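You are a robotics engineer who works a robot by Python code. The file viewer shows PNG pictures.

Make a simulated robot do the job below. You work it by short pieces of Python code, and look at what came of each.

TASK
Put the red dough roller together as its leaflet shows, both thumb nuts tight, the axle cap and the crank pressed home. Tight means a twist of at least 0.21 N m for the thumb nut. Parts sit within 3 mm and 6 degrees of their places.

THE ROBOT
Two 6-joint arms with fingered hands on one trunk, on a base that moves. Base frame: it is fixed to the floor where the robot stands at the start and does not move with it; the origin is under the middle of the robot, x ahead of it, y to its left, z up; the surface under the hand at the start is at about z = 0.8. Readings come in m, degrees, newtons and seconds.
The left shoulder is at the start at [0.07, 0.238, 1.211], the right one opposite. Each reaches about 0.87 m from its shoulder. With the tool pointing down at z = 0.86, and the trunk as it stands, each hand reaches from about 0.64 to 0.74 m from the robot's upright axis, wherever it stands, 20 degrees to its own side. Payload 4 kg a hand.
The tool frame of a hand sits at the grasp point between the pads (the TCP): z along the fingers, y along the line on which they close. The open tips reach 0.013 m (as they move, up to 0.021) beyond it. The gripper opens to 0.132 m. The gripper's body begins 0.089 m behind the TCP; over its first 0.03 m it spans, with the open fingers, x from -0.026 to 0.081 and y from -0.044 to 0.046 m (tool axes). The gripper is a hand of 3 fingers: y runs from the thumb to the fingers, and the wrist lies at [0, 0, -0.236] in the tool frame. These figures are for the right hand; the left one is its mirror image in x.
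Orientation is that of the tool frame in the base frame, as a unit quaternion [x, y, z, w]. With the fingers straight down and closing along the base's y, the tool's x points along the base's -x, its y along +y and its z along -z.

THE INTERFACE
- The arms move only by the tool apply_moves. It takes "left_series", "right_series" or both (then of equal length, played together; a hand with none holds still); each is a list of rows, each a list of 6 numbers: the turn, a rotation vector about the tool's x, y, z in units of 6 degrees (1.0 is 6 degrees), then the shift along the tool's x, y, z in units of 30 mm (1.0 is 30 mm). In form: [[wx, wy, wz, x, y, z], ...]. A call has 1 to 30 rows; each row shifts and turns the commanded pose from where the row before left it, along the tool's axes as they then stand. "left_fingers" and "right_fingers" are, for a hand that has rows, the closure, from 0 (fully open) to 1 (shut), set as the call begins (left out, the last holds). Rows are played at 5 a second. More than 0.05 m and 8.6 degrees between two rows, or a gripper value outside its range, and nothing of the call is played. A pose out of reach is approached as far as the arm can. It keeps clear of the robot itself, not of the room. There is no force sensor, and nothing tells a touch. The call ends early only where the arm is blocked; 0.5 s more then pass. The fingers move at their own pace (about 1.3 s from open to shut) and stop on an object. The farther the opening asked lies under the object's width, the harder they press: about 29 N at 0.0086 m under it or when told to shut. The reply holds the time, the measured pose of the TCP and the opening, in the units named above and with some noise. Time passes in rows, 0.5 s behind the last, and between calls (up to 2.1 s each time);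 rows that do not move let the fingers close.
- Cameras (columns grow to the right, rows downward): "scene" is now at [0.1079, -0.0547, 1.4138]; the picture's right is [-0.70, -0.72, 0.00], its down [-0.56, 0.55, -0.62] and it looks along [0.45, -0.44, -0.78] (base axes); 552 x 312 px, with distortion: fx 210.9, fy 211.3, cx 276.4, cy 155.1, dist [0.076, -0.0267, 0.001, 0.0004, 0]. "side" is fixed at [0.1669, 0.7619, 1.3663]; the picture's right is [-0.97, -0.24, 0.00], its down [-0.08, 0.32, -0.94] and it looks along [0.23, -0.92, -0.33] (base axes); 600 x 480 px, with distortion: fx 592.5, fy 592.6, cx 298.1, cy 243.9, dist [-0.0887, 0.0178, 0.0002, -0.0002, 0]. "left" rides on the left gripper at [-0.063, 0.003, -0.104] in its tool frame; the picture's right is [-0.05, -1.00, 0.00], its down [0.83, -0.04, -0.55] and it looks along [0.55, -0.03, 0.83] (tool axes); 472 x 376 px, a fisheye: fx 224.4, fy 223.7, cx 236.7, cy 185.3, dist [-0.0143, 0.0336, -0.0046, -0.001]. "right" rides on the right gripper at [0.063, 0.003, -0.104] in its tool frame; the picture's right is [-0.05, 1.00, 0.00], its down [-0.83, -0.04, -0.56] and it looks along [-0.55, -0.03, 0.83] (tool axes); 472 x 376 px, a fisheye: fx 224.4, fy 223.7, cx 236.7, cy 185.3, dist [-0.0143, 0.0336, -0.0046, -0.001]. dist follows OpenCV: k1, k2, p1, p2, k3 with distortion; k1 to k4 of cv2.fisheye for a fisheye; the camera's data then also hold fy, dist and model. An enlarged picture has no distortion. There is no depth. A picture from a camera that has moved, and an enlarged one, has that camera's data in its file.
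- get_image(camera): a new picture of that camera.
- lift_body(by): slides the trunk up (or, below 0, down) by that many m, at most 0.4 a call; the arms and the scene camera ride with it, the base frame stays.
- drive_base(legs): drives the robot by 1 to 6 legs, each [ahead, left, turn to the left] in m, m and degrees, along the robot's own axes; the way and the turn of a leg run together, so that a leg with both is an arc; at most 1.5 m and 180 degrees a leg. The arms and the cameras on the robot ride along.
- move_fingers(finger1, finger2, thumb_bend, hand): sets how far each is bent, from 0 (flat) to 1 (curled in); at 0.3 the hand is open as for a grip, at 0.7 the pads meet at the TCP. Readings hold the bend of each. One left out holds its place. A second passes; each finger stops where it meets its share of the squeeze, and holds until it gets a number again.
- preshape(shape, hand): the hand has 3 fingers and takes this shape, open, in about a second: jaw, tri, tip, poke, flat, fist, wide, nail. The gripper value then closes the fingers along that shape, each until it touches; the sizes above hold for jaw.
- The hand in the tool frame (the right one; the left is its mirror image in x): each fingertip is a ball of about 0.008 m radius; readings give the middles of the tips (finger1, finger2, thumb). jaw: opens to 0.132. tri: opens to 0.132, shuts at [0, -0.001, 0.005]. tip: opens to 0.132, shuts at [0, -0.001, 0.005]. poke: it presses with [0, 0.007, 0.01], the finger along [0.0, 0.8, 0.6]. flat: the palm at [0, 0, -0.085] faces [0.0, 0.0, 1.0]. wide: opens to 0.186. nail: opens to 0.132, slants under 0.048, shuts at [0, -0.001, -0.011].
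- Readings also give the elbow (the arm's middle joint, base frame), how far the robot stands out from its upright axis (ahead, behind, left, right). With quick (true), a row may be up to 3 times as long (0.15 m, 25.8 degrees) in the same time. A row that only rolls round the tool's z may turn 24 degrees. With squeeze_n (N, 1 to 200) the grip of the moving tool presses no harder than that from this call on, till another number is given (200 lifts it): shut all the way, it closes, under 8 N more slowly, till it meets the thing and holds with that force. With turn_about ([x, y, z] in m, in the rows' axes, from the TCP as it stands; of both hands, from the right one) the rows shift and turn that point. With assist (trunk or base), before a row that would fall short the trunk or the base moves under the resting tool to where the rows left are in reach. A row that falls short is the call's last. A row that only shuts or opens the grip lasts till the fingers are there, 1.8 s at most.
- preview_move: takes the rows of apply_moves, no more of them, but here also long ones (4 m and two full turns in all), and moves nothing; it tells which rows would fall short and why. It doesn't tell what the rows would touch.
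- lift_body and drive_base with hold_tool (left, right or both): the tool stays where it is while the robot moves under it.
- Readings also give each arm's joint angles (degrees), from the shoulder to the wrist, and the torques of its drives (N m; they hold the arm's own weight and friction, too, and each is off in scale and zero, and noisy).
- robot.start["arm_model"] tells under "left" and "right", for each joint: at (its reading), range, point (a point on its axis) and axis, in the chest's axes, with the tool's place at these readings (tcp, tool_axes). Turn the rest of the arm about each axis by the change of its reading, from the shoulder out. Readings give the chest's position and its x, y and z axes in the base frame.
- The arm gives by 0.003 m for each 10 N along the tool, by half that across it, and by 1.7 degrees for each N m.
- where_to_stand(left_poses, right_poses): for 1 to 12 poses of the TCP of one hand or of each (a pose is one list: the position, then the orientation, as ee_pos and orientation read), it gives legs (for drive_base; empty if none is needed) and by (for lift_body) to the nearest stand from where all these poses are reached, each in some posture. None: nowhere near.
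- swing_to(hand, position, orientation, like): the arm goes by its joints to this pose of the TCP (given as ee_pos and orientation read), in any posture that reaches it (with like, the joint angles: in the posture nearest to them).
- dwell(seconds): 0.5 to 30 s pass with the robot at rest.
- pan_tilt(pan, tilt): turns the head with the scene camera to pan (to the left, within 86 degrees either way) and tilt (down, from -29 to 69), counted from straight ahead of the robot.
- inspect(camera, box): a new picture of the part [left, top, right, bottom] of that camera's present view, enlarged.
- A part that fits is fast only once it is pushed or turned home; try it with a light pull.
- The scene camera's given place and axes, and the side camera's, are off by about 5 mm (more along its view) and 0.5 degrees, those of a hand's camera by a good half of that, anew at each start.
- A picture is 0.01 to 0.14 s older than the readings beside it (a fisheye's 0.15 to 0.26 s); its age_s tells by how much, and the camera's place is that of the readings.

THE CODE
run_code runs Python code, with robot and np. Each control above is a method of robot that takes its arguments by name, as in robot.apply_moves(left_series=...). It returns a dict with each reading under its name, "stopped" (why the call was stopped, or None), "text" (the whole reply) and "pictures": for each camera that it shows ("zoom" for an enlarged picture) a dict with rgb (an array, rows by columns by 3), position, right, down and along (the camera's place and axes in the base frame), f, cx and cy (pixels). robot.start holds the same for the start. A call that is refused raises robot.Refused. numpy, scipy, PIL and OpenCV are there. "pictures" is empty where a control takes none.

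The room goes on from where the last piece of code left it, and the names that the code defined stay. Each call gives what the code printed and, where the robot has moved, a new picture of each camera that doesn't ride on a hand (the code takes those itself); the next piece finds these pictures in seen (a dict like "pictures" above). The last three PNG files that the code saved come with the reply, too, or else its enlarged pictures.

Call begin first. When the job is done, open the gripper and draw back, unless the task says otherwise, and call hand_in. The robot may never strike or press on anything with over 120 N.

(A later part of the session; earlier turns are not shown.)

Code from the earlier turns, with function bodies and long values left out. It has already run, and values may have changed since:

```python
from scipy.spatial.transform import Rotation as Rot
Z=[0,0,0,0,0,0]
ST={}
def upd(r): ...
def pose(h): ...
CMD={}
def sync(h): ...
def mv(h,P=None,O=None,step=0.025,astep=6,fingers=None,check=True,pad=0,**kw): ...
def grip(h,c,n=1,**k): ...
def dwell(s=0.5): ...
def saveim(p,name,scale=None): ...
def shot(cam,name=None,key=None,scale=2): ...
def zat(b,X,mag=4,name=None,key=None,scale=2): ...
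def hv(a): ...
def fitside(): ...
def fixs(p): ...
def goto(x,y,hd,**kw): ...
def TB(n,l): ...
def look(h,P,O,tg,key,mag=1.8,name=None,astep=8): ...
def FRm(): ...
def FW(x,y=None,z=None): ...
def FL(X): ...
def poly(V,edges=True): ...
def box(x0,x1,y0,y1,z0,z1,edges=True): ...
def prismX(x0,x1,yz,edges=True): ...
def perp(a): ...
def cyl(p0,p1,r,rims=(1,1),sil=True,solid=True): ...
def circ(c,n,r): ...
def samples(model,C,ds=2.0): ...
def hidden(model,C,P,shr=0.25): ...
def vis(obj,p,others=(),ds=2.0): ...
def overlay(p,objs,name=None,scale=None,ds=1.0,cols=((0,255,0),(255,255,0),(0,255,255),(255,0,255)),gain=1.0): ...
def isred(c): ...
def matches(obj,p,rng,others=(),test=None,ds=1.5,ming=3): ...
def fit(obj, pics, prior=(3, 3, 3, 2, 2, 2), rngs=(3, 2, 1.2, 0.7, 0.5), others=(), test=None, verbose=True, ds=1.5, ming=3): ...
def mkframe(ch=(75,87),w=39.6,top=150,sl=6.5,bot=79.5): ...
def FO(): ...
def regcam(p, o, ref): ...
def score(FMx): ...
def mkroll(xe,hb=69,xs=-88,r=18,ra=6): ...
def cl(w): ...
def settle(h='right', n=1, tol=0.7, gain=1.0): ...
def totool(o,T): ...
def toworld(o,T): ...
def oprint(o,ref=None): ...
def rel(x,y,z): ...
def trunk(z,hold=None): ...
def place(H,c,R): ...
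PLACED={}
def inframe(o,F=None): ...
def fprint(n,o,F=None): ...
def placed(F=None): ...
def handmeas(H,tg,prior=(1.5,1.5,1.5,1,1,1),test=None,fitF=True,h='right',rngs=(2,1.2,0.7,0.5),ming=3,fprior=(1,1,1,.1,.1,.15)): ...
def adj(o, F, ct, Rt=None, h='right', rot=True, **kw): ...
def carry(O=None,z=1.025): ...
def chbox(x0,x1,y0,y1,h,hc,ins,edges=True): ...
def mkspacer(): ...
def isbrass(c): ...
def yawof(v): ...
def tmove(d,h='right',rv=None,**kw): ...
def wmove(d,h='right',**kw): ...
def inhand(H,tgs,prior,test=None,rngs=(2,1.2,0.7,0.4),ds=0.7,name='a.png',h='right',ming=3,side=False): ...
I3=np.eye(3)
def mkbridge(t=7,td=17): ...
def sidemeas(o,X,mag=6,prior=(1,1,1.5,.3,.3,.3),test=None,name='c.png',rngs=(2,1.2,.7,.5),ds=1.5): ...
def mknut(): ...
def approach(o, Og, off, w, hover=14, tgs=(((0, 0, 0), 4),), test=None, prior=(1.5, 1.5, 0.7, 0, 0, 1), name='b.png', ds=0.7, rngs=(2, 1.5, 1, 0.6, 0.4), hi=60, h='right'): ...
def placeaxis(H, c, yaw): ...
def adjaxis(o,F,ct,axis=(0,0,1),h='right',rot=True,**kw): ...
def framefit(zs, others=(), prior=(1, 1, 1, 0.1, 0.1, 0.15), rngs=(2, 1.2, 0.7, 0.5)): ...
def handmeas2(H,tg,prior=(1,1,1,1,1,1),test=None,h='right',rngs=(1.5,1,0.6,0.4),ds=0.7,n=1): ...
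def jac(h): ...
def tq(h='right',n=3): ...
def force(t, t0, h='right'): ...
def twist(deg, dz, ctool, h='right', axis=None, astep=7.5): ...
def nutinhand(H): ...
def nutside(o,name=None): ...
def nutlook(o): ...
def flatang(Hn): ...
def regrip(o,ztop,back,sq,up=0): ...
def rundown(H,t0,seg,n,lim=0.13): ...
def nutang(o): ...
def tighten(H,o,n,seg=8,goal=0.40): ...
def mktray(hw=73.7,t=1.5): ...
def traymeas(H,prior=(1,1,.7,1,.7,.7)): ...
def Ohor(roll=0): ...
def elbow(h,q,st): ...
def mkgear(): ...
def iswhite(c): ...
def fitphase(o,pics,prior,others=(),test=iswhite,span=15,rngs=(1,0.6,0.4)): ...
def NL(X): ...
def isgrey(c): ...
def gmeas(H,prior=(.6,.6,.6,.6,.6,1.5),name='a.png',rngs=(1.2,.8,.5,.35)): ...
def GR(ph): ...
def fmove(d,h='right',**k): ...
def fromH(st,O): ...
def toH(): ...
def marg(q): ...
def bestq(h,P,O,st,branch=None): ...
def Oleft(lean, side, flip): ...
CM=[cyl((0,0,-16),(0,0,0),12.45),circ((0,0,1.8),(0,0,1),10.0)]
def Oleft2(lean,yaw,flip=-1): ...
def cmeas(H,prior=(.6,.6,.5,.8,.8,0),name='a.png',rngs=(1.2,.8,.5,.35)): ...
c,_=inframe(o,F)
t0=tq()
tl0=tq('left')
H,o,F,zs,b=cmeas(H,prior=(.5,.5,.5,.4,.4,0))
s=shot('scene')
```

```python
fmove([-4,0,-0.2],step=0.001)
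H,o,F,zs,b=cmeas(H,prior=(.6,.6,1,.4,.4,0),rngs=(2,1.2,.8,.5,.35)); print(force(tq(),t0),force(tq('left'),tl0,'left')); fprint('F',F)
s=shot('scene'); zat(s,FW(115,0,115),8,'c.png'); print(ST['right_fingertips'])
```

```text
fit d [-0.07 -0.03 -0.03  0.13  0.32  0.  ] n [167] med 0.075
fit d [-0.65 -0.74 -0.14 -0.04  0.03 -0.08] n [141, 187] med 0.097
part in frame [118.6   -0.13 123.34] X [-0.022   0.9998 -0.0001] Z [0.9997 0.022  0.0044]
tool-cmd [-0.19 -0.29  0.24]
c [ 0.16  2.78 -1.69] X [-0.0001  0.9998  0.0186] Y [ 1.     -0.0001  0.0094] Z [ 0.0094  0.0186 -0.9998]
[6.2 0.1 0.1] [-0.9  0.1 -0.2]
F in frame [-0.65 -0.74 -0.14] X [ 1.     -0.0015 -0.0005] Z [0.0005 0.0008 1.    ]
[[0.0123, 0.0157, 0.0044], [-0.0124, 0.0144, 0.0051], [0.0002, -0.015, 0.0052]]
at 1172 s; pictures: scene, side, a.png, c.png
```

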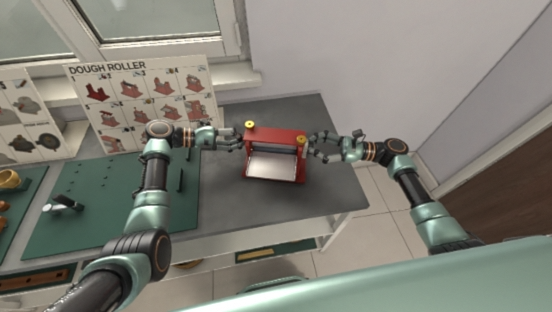

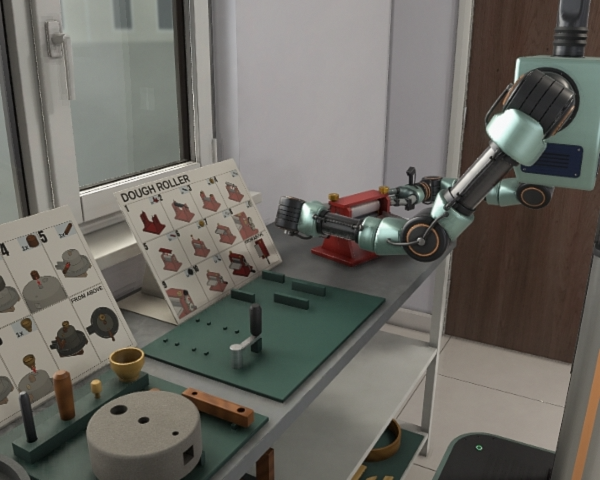

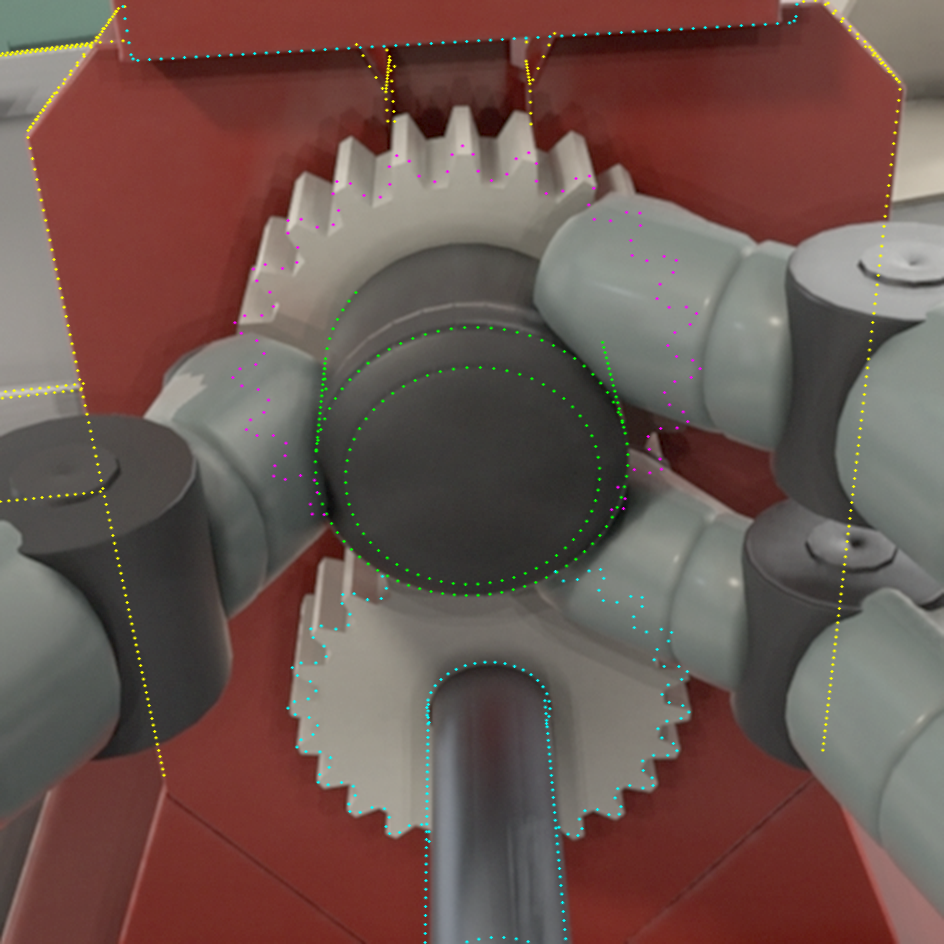

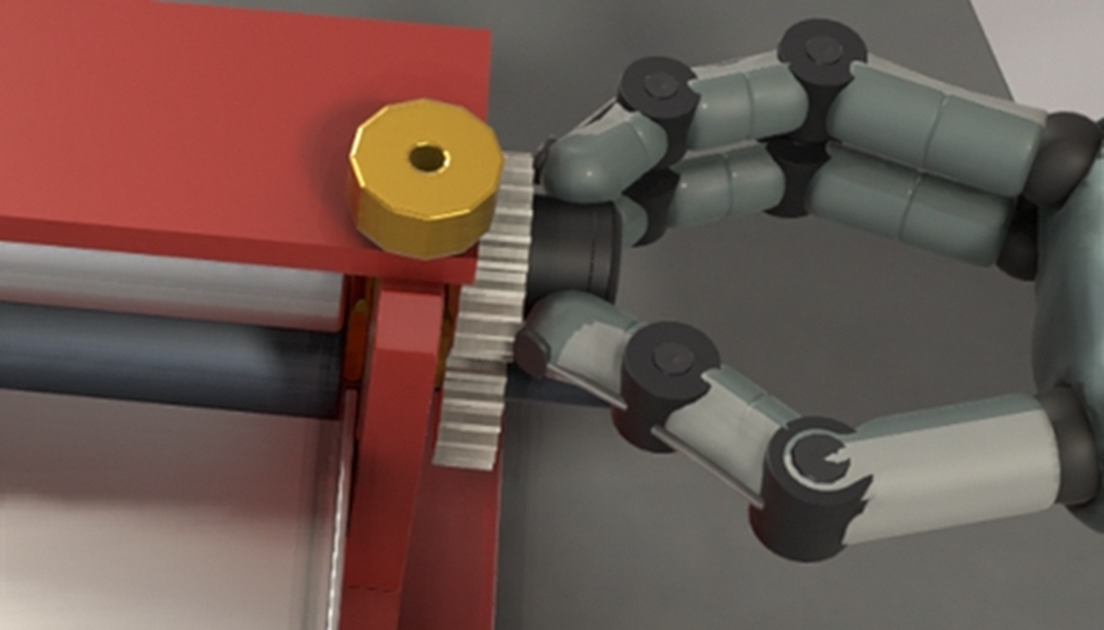

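```python
def both(dl,dr,n=8,pad=0):
    a={}
    for h,d in(('left',dl),('right',dr)):
        P,O=CMD[h]; dw=FRm()@np.array(d,float)*1e-3; dt=O.T@dw/0.03/n
        a[h+'_series']=[[0,0,0,*map(float,dt)] for _ in range(n)]+[Z]*pad; CMD[h]=(P+dw,O)
    r=upd(robot.apply_moves(**a))
    if r.get('stopped'): print(r['text'][:300]); sync('left'); sync('right')
    return r
fmove([1.5,0,0],step=0.001)
grip('right',cl(0.036),2)
fmove([32,0,0],step=0.006); dwell(0.5)
fmove([-2,0,0],'left'); fmove([0,0,5],'left',step=0.003); fmove([2,0,0],'left',step=0.001)
b=shot('right'); zs=[zat(b,FW(115,0,124),4),zat(b,FW(90,0,115),1.8)]
F=framefit(zs,[o]); fprint('F',F)
cap=fit((CM,F[1]+F[2]@np.array([0.119,-0.0003,0.124]),F[2]@GR(0)),zs[:1],(.6,.6,1.5,.8,.8,0),rngs=(1.5,1,.7,.4),others=[F]+placed(F),ds=.7); fprint('cap',cap,F)
overlay(zs[0],[cap,F]+placed(F),'a.png',ds=1.2,gain=1.4)
grip('right',1.0,2,squeeze_n=200); dwell(1); print(ST['right_fingertips'])
s=shot('scene'); zat(s,FW(115,0,115),8,'c.png','capA')
```

```text
fit d [-0.24 -0.84  0.39 -0.08  0.05 -0.08] n [201, 213] med 0.089
F in frame [-0.24 -0.84  0.39] X [ 1.     -0.0015 -0.0008] Z [0.0008 0.0014 1.    ]
fit d [ 0.19 -0.71  0.71  0.27  1.51  0.  ] n [236] med 0.064
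cap in frame [119.71  -0.11 123.29] X [-0.0264  0.9997  0.0001] Z [ 0.9996  0.0264 -0.0047]
[[0.0117, -0.0005, 0.0031], [-0.0124, 0.001, 0.0026], [0.0002, -0.0009, 0.0014]]
at 1181 s; pictures: scene, side, a.png, c.png
```

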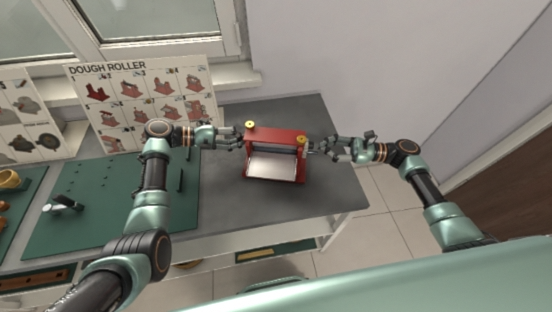

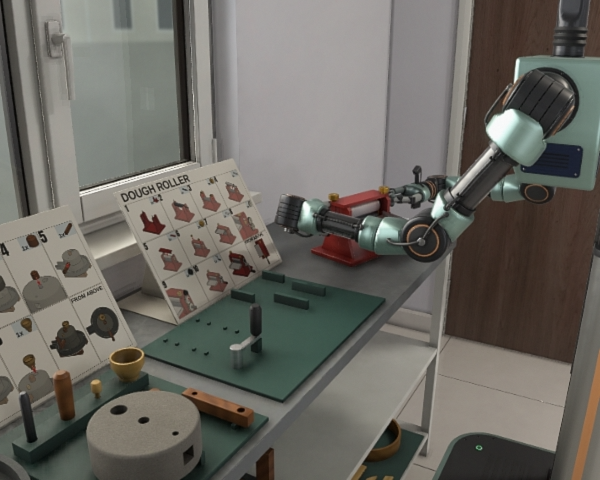

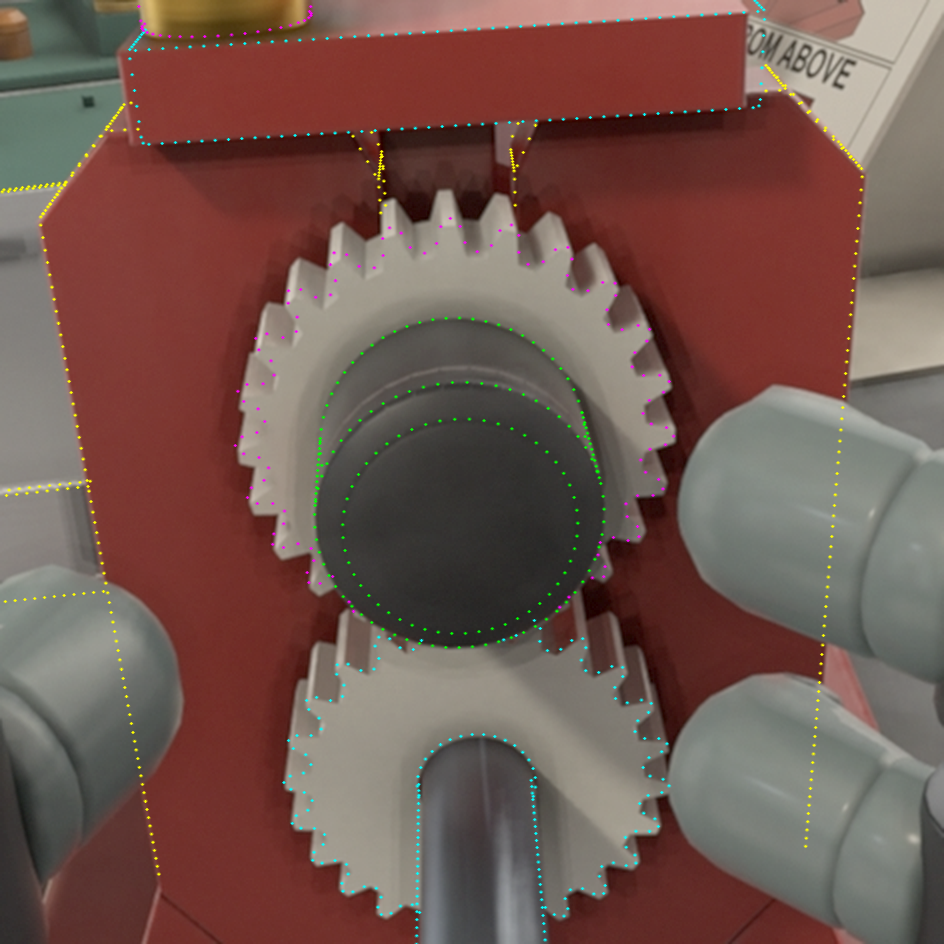

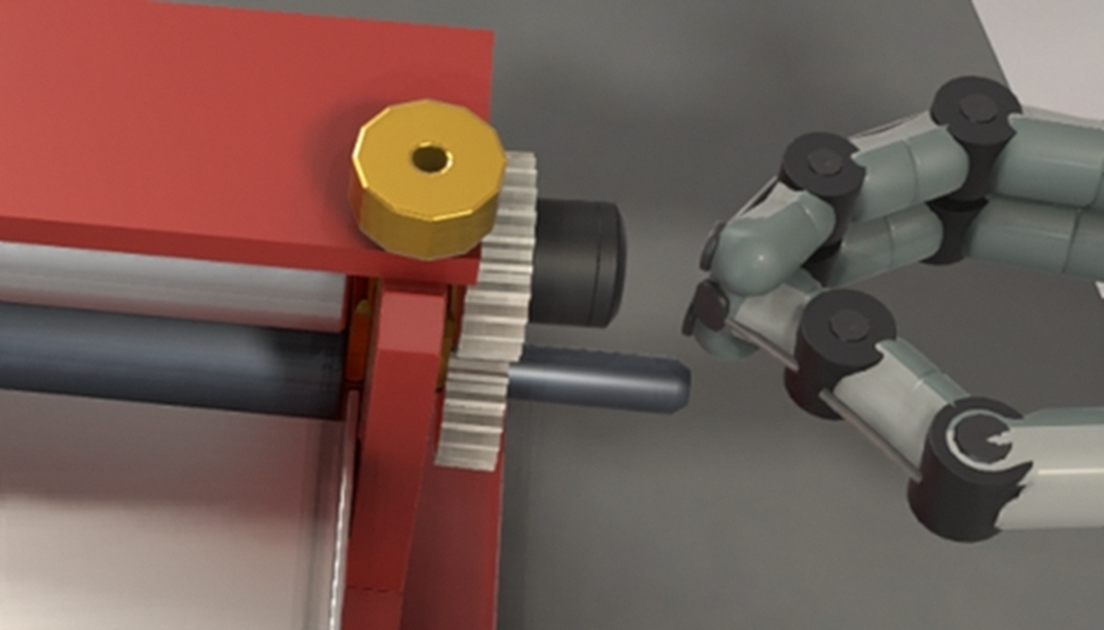

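```python
print(FL(b['tool'][0]),inframe((None,b['tool'][0],I3),F)[0],FL(CMD['right'][0]))
ct=inframe((None,b['tool'][0],I3),F)[0]
fmove([-11.5,0.4-ct[1],123.8-ct[2]],step=0.003)
t0=tq(); tl0=tq('left')
s=shot('scene'); zat(s,FW(115,0,115),8,'a.png')
both([5,0,0],[-8,0,0],n=8)
print(force(tq(),t0),force(tq('left'),tl0,'left'),ST['right_fingertips'],ST['left_fingertips'])
print(FL(pose('right')[0]),FL(CMD['right'][0]),FL(pose('left')[0]),FL(CMD['left'][0]))
s=shot('scene'); zat(s,FW(115,0,115),8,'b.png'); zat(s,FW(10,0,110),3.2,'c.png')
```

```text
[148.4043  -3.6145 122.9199] [148.5477  -2.7285 122.6398] [150.0116  -3.444  122.7597]
[14.   0.7  2.1] [-9.2  0.6 -0.4] [[0.0112, -0.0013, 0.0018], [-0.0124, 0.001, 0.0026], [0.0002, -0.0009, 0.0014]] [[-0.0115, -0.001, 0.0032], [0.0125, -0.0015, 0.0019], [-0.0005, -0.0013, 0.0011]]
[133.7245  -0.3711 124.7   ] [130.5116  -0.3155 123.9199] [-106.9182    8.2017  111.    ] [-102.    7.  112.]
at 1191 s; pictures: scene, side, a.png, b.png, c.png
```

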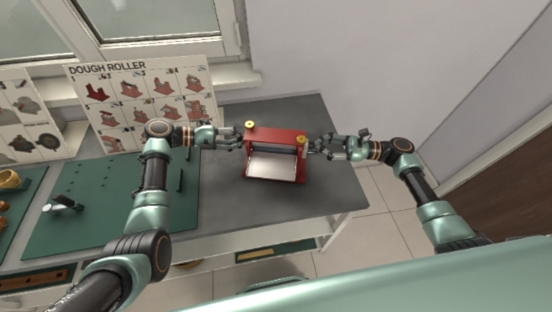

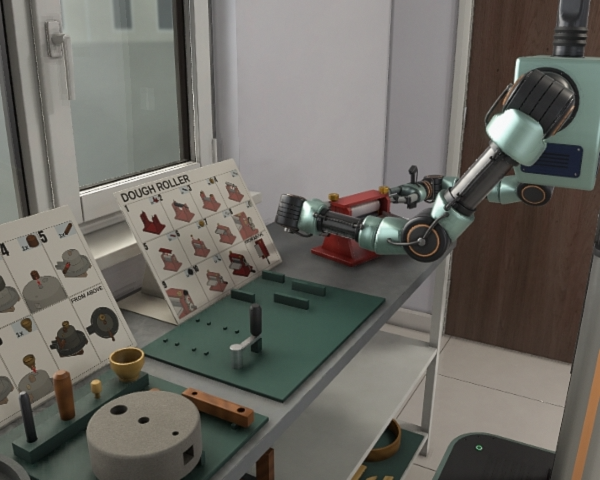

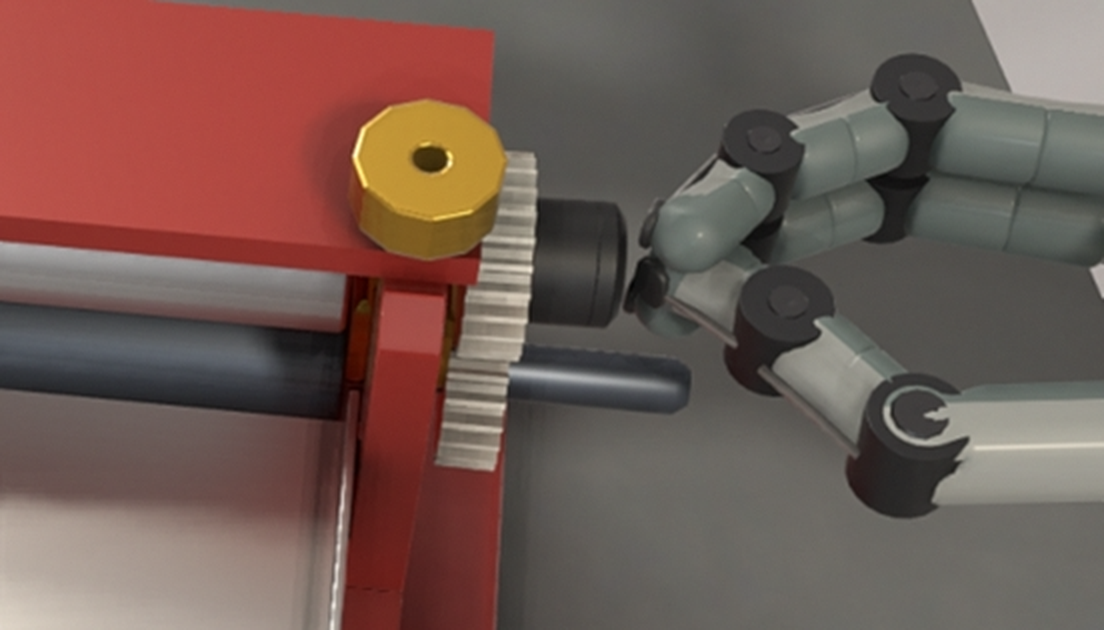

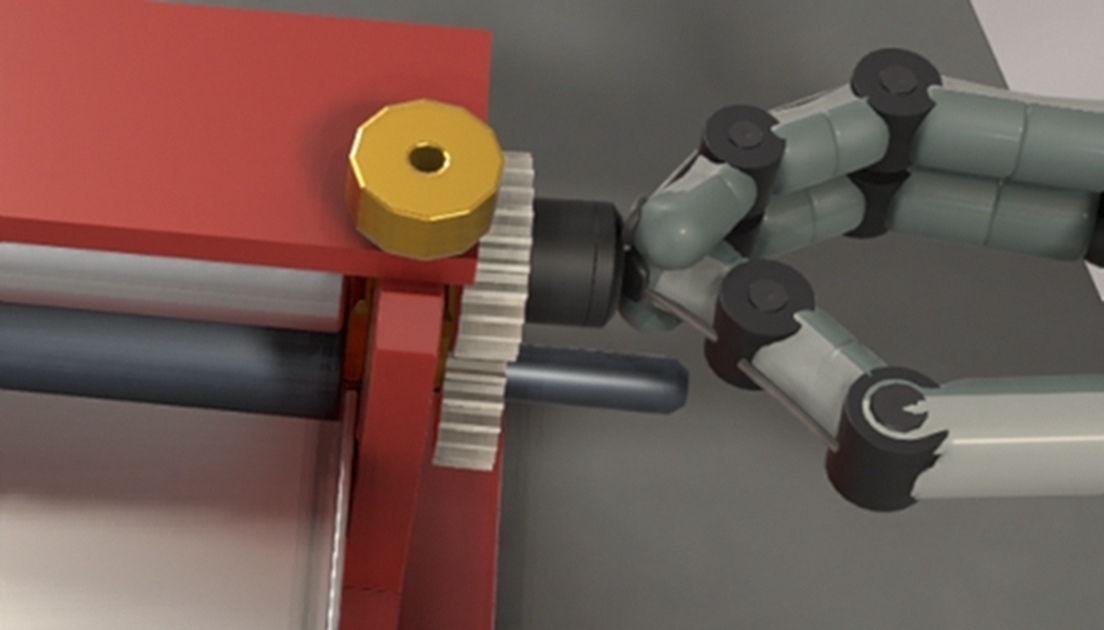

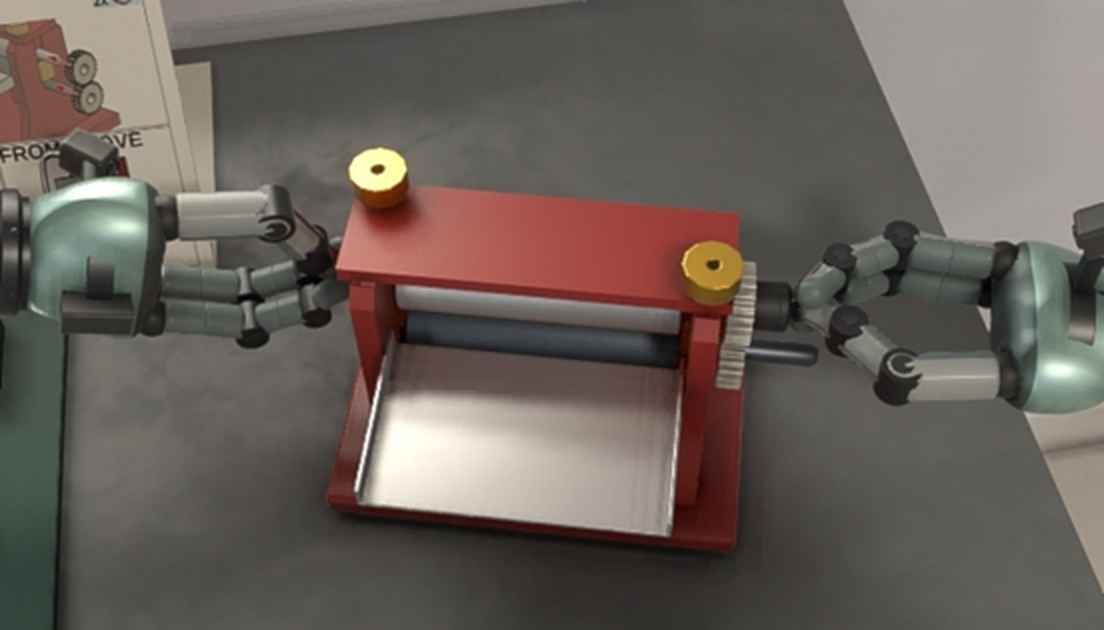

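```python
both([8,0,0],[-8,0,0],n=8)
print(force(tq(),t0),force(tq('left'),tl0,'left'),ST['right_fingertips'],ST['left_fingertips'])
print(FL(pose('right')[0]),FL(CMD['right'][0]),FL(pose('left')[0]),FL(CMD['left'][0]))
s=shot('scene'); zat(s,FW(115,0,115),8,'a.png'); zat(s,FW(10,0,110),3.2,'b.png')
both([-13,0,0],[16,0,0],n=10); dwell(0.5)
print(force(tq(),t0),force(tq('left'),tl0,'left'))
print(FL(pose('right')[0]),FL(CMD['right'][0]),FL(pose('left')[0]),FL(CMD['left'][0]))
s=shot('scene'); zat(s,FW(115,0,115),8,'c.png','capB')
```

```text
[33.2  1.3  4.9] [-24.7   2.2  -2. ] [[0.0125, -0.0017, 0.0027], [-0.0121, 0.0006, 0.0026], [0.0005, -0.0003, -0.0003]] [[-0.0115, -0.001, 0.0032], [0.0119, -0.0003, 0.0011], [-0.0002, -0.0005, 0.0004]]
[133.023    0.9585 124.4   ] [122.5116  -0.3155 123.9199] [-105.2345    7.9468  110.5   ] [-94.   7. 112.]
[ 0.3 -0.  -0. ] [-0.  -1.3  0.2]
[136.7058  -1.5885 124.1   ] [138.5116  -0.3155 123.9199] [-105.7645    6.3285  110.1   ] [-107.    7.  112.]
at 1202 s; pictures: scene, side, a.png, b.png, c.png
```

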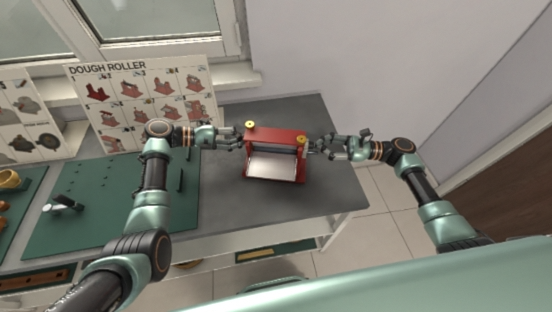

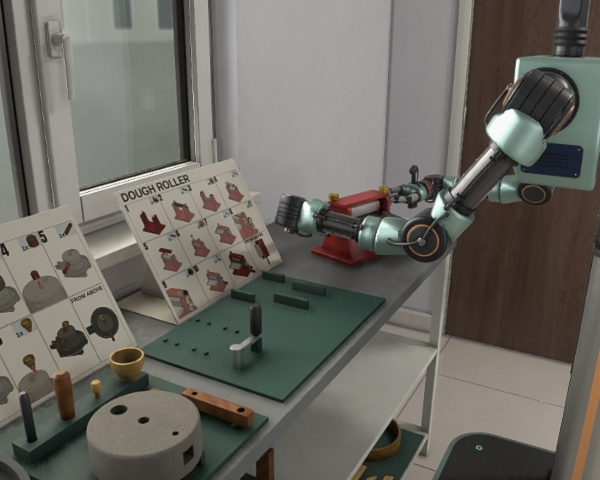

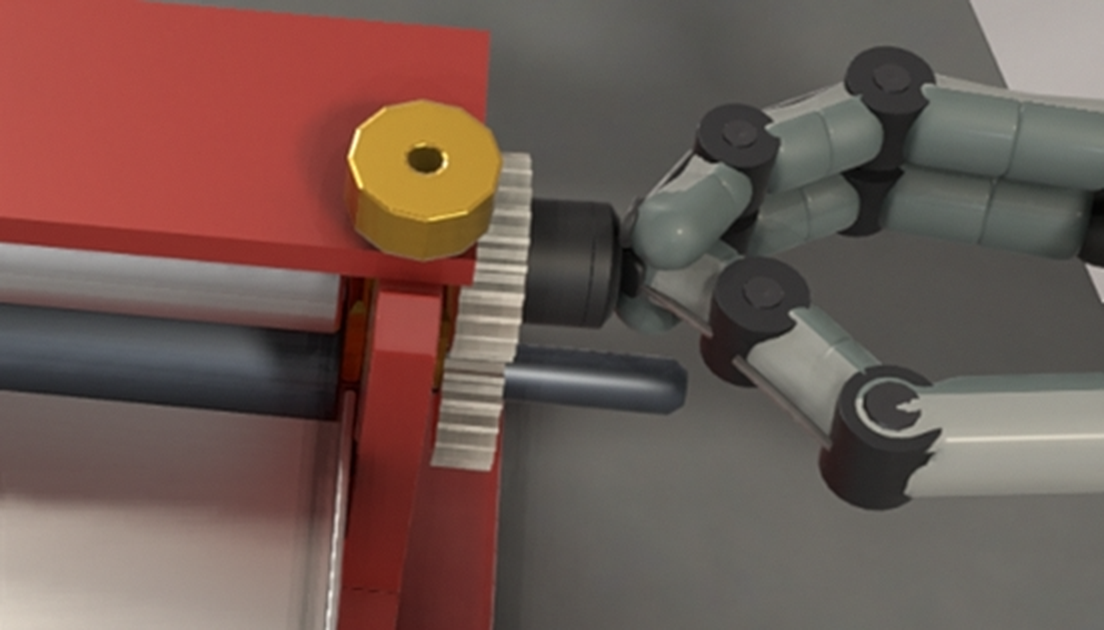

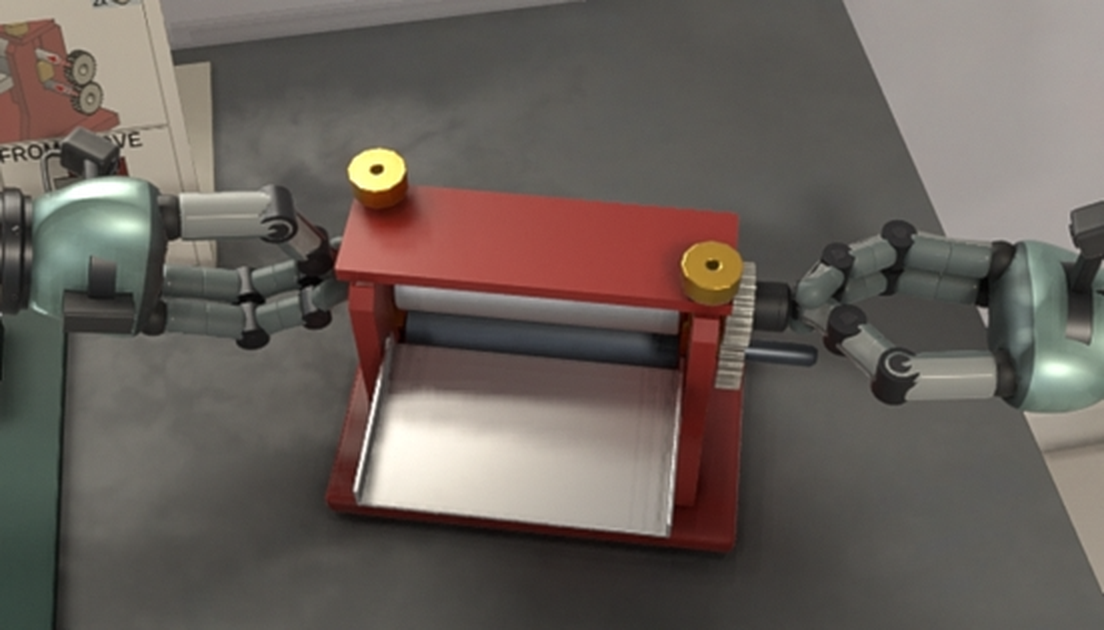

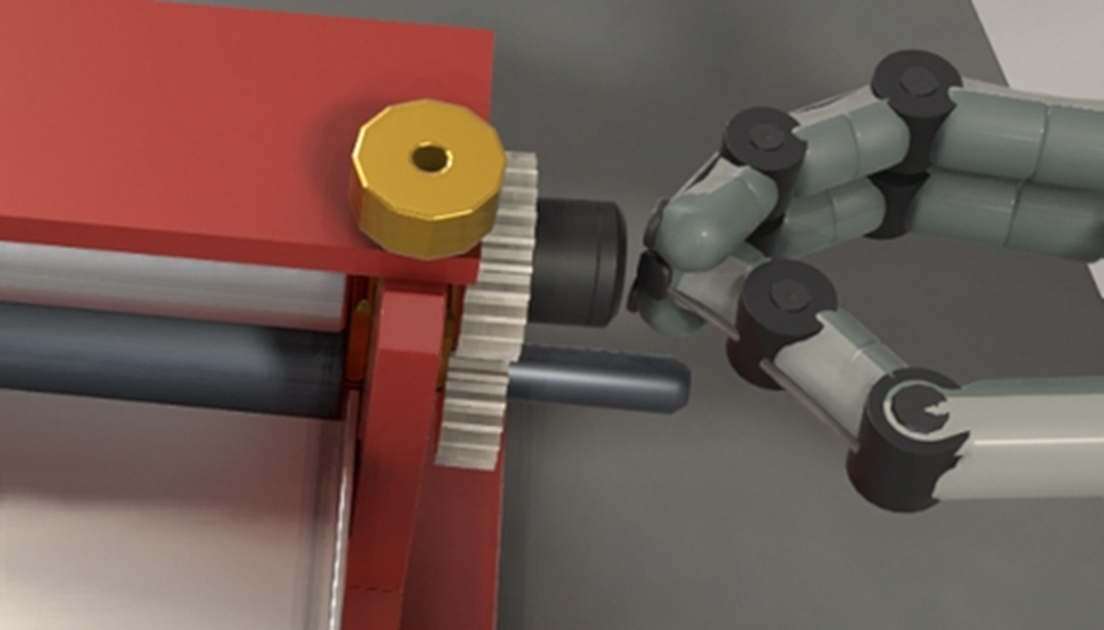

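```python
fmove([6,0,0],step=0.003); grip('right',cl(0.038),2)
fmove([-23,-2.4,-0.2],step=0.004); dwell(0.5)
b=shot('right'); zs=[zat(b,FW(115,0,124),3.5),zat(b,FW(90,0,115),1.8)]
F=framefit(zs,[cap]); cap=fit((CM,F[1]+F[2]@np.array([0.1195,-0.0003,0.1237]),F[2]@GR(0)),zs[:1],(.6,.6,1,.8,.8,0),rngs=(1.5,1,.7,.4),others=[F]+placed(F),ds=.7); fprint('cap',cap,F)
Hh=totool(cap,b['tool']); oprint(Hh)
tmove([Hh[1][0]*1e3-0.3,Hh[1][1]*1e3-2.3,0])
grip('right',1.0,3,squeeze_n=10); dwell(0.5); t0=tq(); print(ST['right_gripper_width'])
s=shot('scene'); zat(s,FW(115,0,115),8,'a.png')
fmove([2.5,0,0],step=0.0008); print(force(tq(),t0))
s=shot('scene'); zat(s,FW(115,0,115),8,'b.png')
```

```text
fit d [ 0.95 -0.69  0.05 -0.06 -0.   -0.1 ] n [176, 220] med 0.114
fit d [ 0.18 -0.69 -0.39  0.27  1.59  0.  ] n [234] med 0.062
cap in frame [119.11  -0.12 123.01] X [-0.0277  0.9996  0.0001] Z [ 0.9996  0.0277 -0.0046]
c [-1.6   1.65  0.58] X [0.0005 0.9997 0.0234] Y [ 1.     -0.0005 -0.0003] Z [-0.0003  0.0234 -0.9997]
0.0159
[-1.5 -0.4 -0.4]
at 1213 s; pictures: scene, side, a.png, b.png
```

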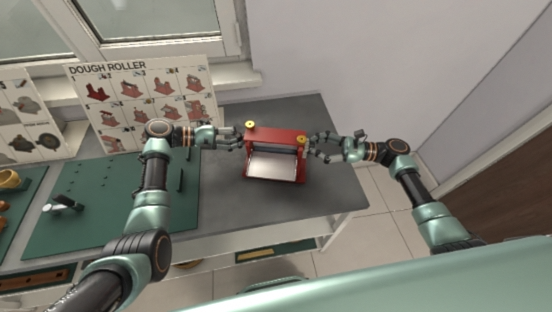

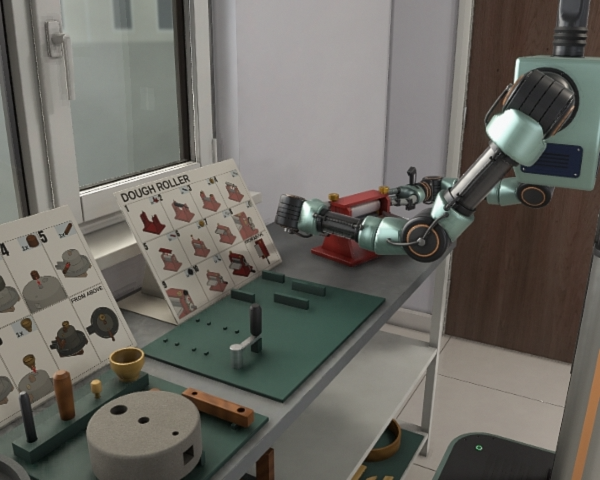

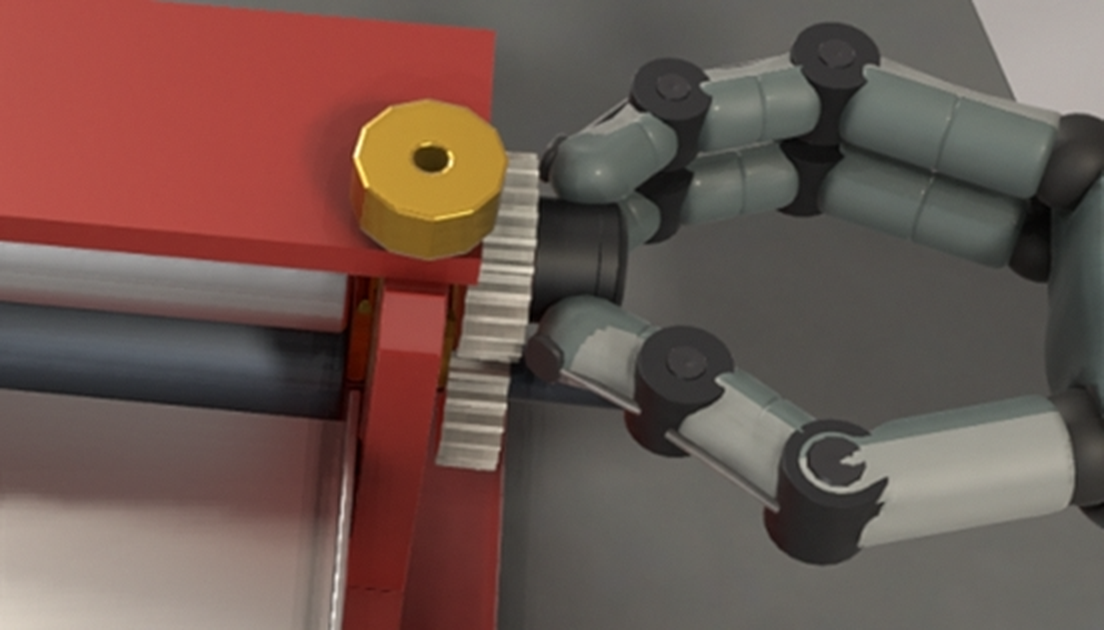

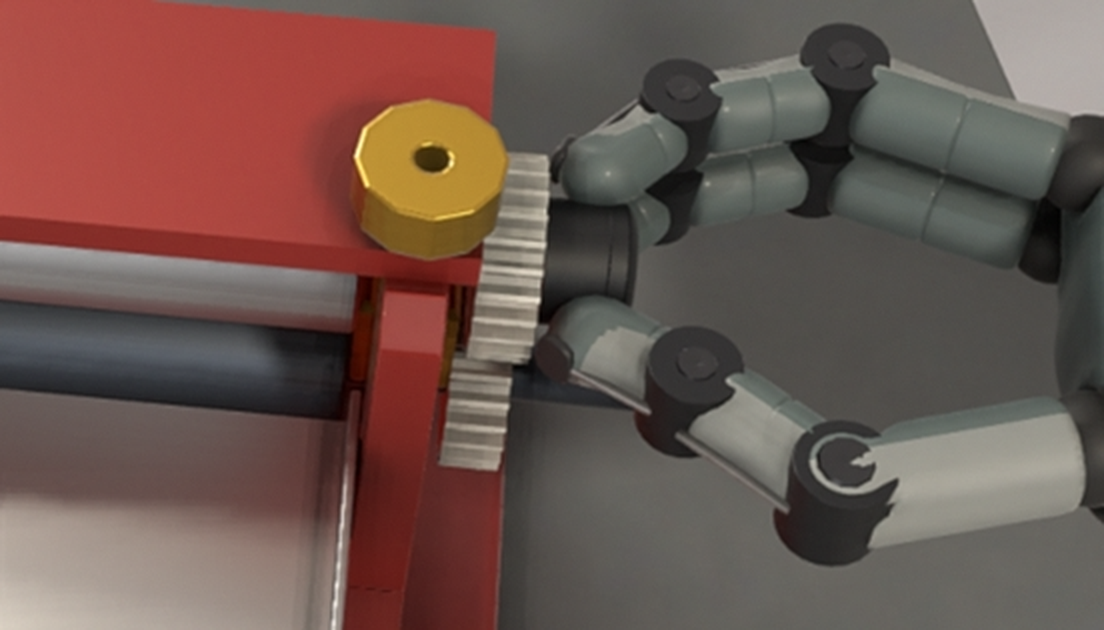

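```python
fmove([-3.5,0,0],step=0.0008); print(force(tq(),t0))
fmove([0.7,0,0]); 
grip('right',cl(0.038),2)
fmove([35,0,0],step=0.006); fmove([15,0,-6],step=0.01); dwell(0.5)
s=shot('scene'); zat(s,FW(115,0,115),8,'b.png','capC'); zat(s,FW(10,0,110),3.2,'c.png')
b=shot('right'); zs=[zat(b,FW(110,0,105),3),zat(b,FW(90,0,115),1.8)]
F=framefit(zs,[cap]); fprint('F',F)
PLACED['cap']=(CM,np.array([119.3,-0.2,123.4]),GR(0))
pl=dict(zip(PLACED,placed(F)))
for k,t in(('gearL',isgrey),('gearU',isgrey),('cap',None)):
    g=fit(pl[k],zs[:1],(.5,.5,1,.5,.5,2 if t else 0),rngs=(1,.7,.4),others=[F]+[v for n,v in pl.items() if n!=k],test=t,ds=.7); fprint(k,g,F); pl[k]=g
overlay(zs[0],[F]+list(pl.values()),'a.png',ds=1.5,gain=1.4)
```

```text
[ 2.2 -0.2 -0.2]
fit d [-0.05  0.43  1.42 -0.05 -0.09 -0.04] n [208, 214] med 0.102
F in frame [-0.05  0.43  1.42] X [ 1.     -0.0007  0.0015] Z [-0.0015  0.0009  1.    ]
fit d [ 0.02  0.03  0.62 -0.03 -0.08 -0.02] n [213] med 0.037
gearL in frame [103.82   0.17  84.83] X [ 0.0015  0.9979 -0.065 ] Z [ 1.     -0.0014  0.0006]
fit d [-0.16 -0.09 -0.07 -0.15 -0.19 -0.3 ] n [106] med 0.176
gearU in frame [103.23  -0.57 123.82] X [ 0.0034  0.9993 -0.0385] Z [ 1.     -0.0033  0.0027]
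fit d [-0.16 -0.29  1.24  0.3   0.59 -0.  ] n [226] med 0.08
cap in frame [120.54  -0.36 123.11] X [-0.0103  0.9999  0.    ] Z [ 0.9999  0.0103 -0.0052]
at 1220 s; pictures: scene, side, b.png, c.png, a.png
```

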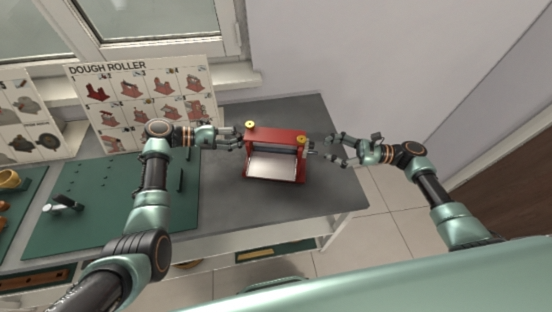

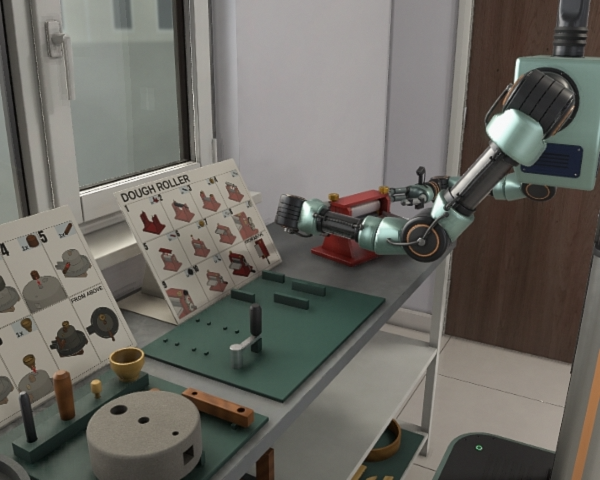

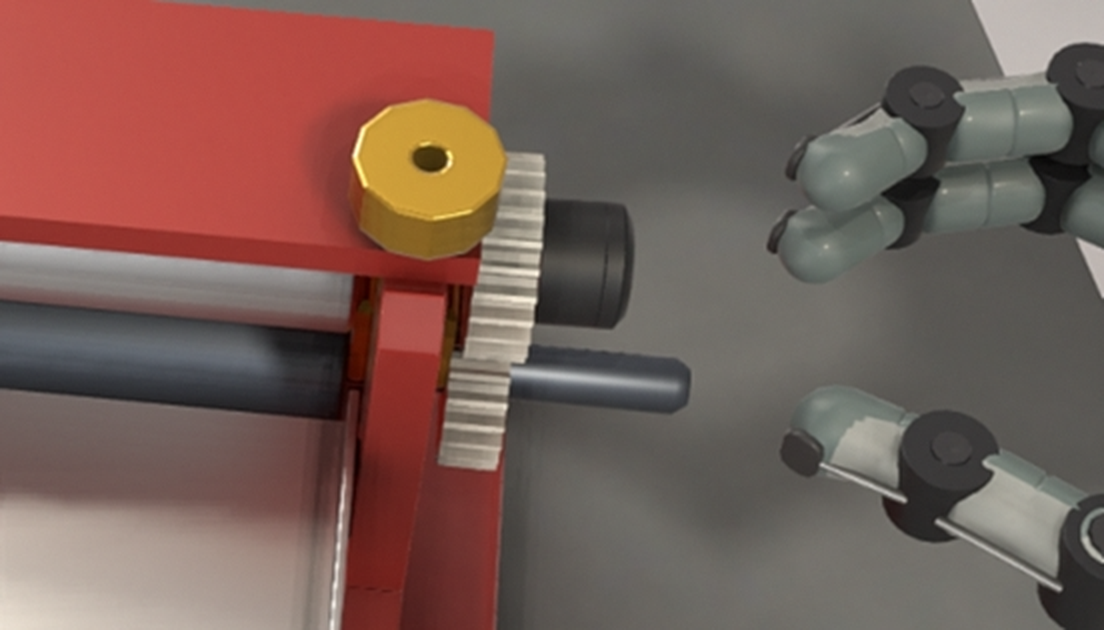

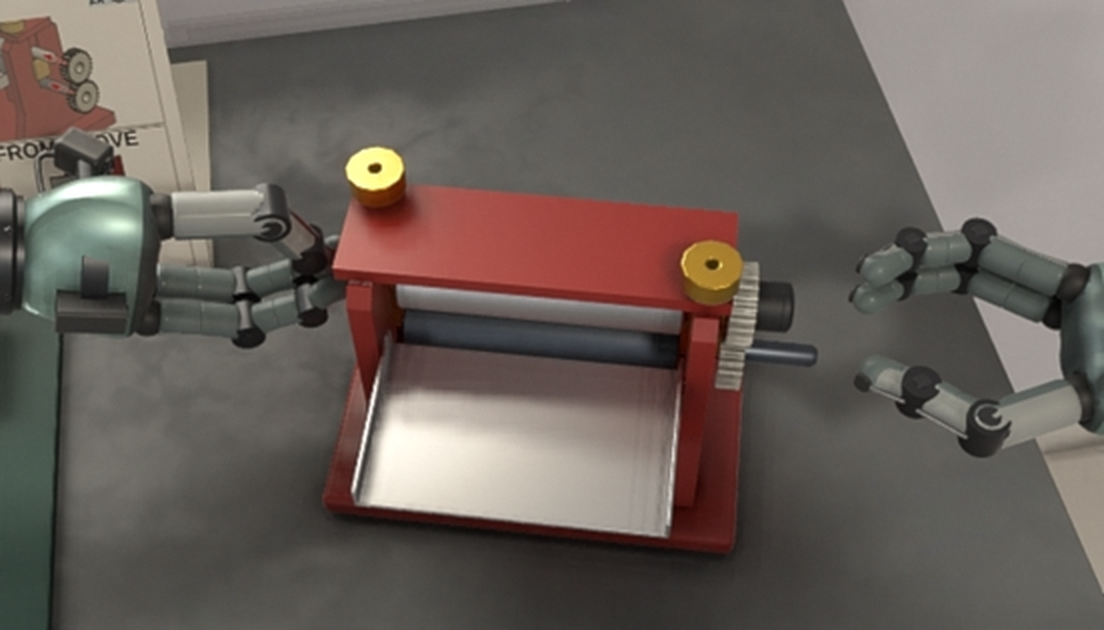

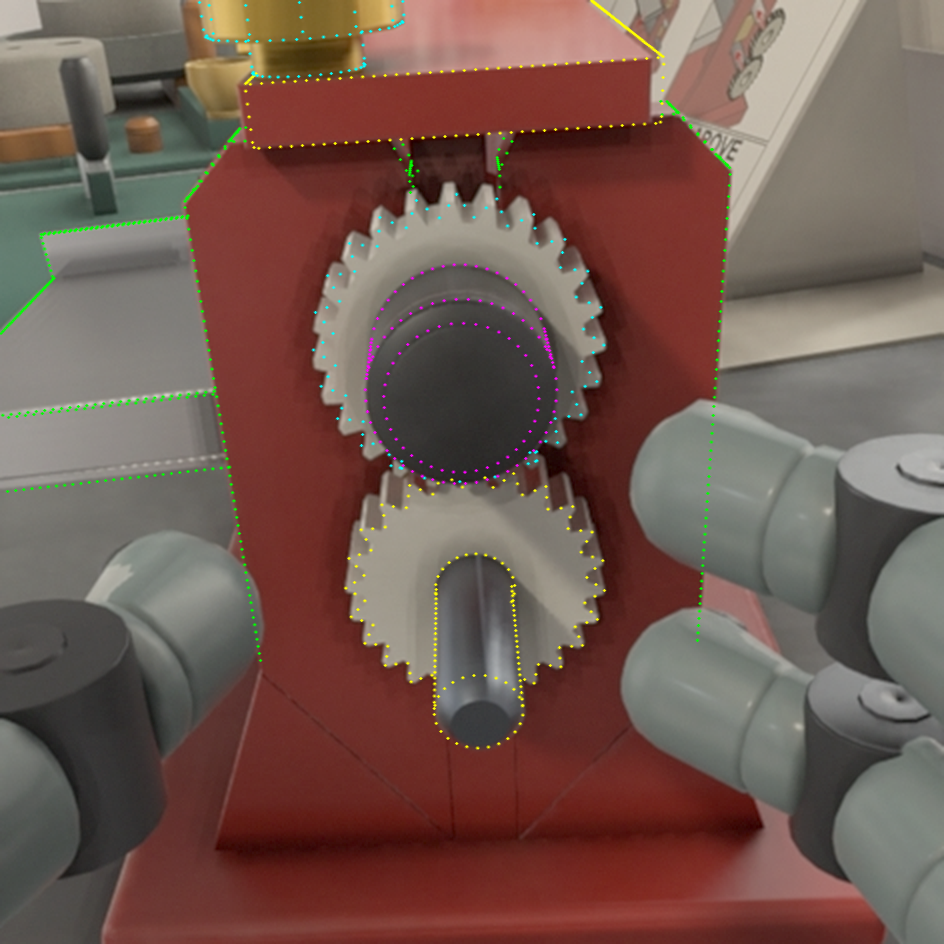

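```python
grip('right',1.0,2,squeeze_n=200)
mv('right',FW(145,-0.3,123.9),None,step=0.01); fmove([-6,0,0],step=0.002)
t0=tq(); fmove([-6,0,0],step=0.001); print(force(tq(),t0))
fmove([12,0,0],step=0.002); fmove([25,0,0],step=0.01); dwell(0.5)
s=shot('scene'); zA=zat(s,FW(115,0,115),8,'b.png','capD')
def scenefit(s,name='c.png',keys=('dark','silver')):
    zs=[zat(s,FW(70,0,105),5),zat(s,FW(-60,0,105),5)]
    m,c,R=PLACED['bridge']
    F=fit(FO(),zs,prior=(6,6,6,.5,.5,.5),rngs=(8,5,3,2,1.2,.7,.5),others=placed(),test=isred)
    pl=dict(zip(PLACED,placed(F)))
    for k in keys:
        pr=(1.5,.01,.01,0,0,0) if k in('dark','silver') else (.3,.3,1.5,0,0,0)
        g=fit(pl[k],zs,pr,rngs=(2,1.2,.7,.5),others=[F]+[v for n,v in pl.items() if n!=k],ds=.7,verbose=False); fprint(k,g,F); pl[k]=g
    overlay(zs[0],[F]+list(pl.values()),name,ds=2,gain=1.3); overlay(zs[1],[F]+list(pl.values()),'a.png',ds=2,gain=1.3)
    return F,pl
Fs,pl=scenefit(s)
```

```text
[4.6 1.1 0.5]
fit d [ 4.26  5.88  6.84  1.48 -0.14  0.28] n [270, 269] med 0.167
dark in frame [ 0.81 -0.   85.1 ] X [ 1. -0. -0.] Z [ 0. -0.  1.]
silver in frame [  0.15  -0.31 124.09] X [1. 0. 0.] Z [-0.  0.  1.]
at 1232 s; pictures: scene, side, b.png, c.png, a.png
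```

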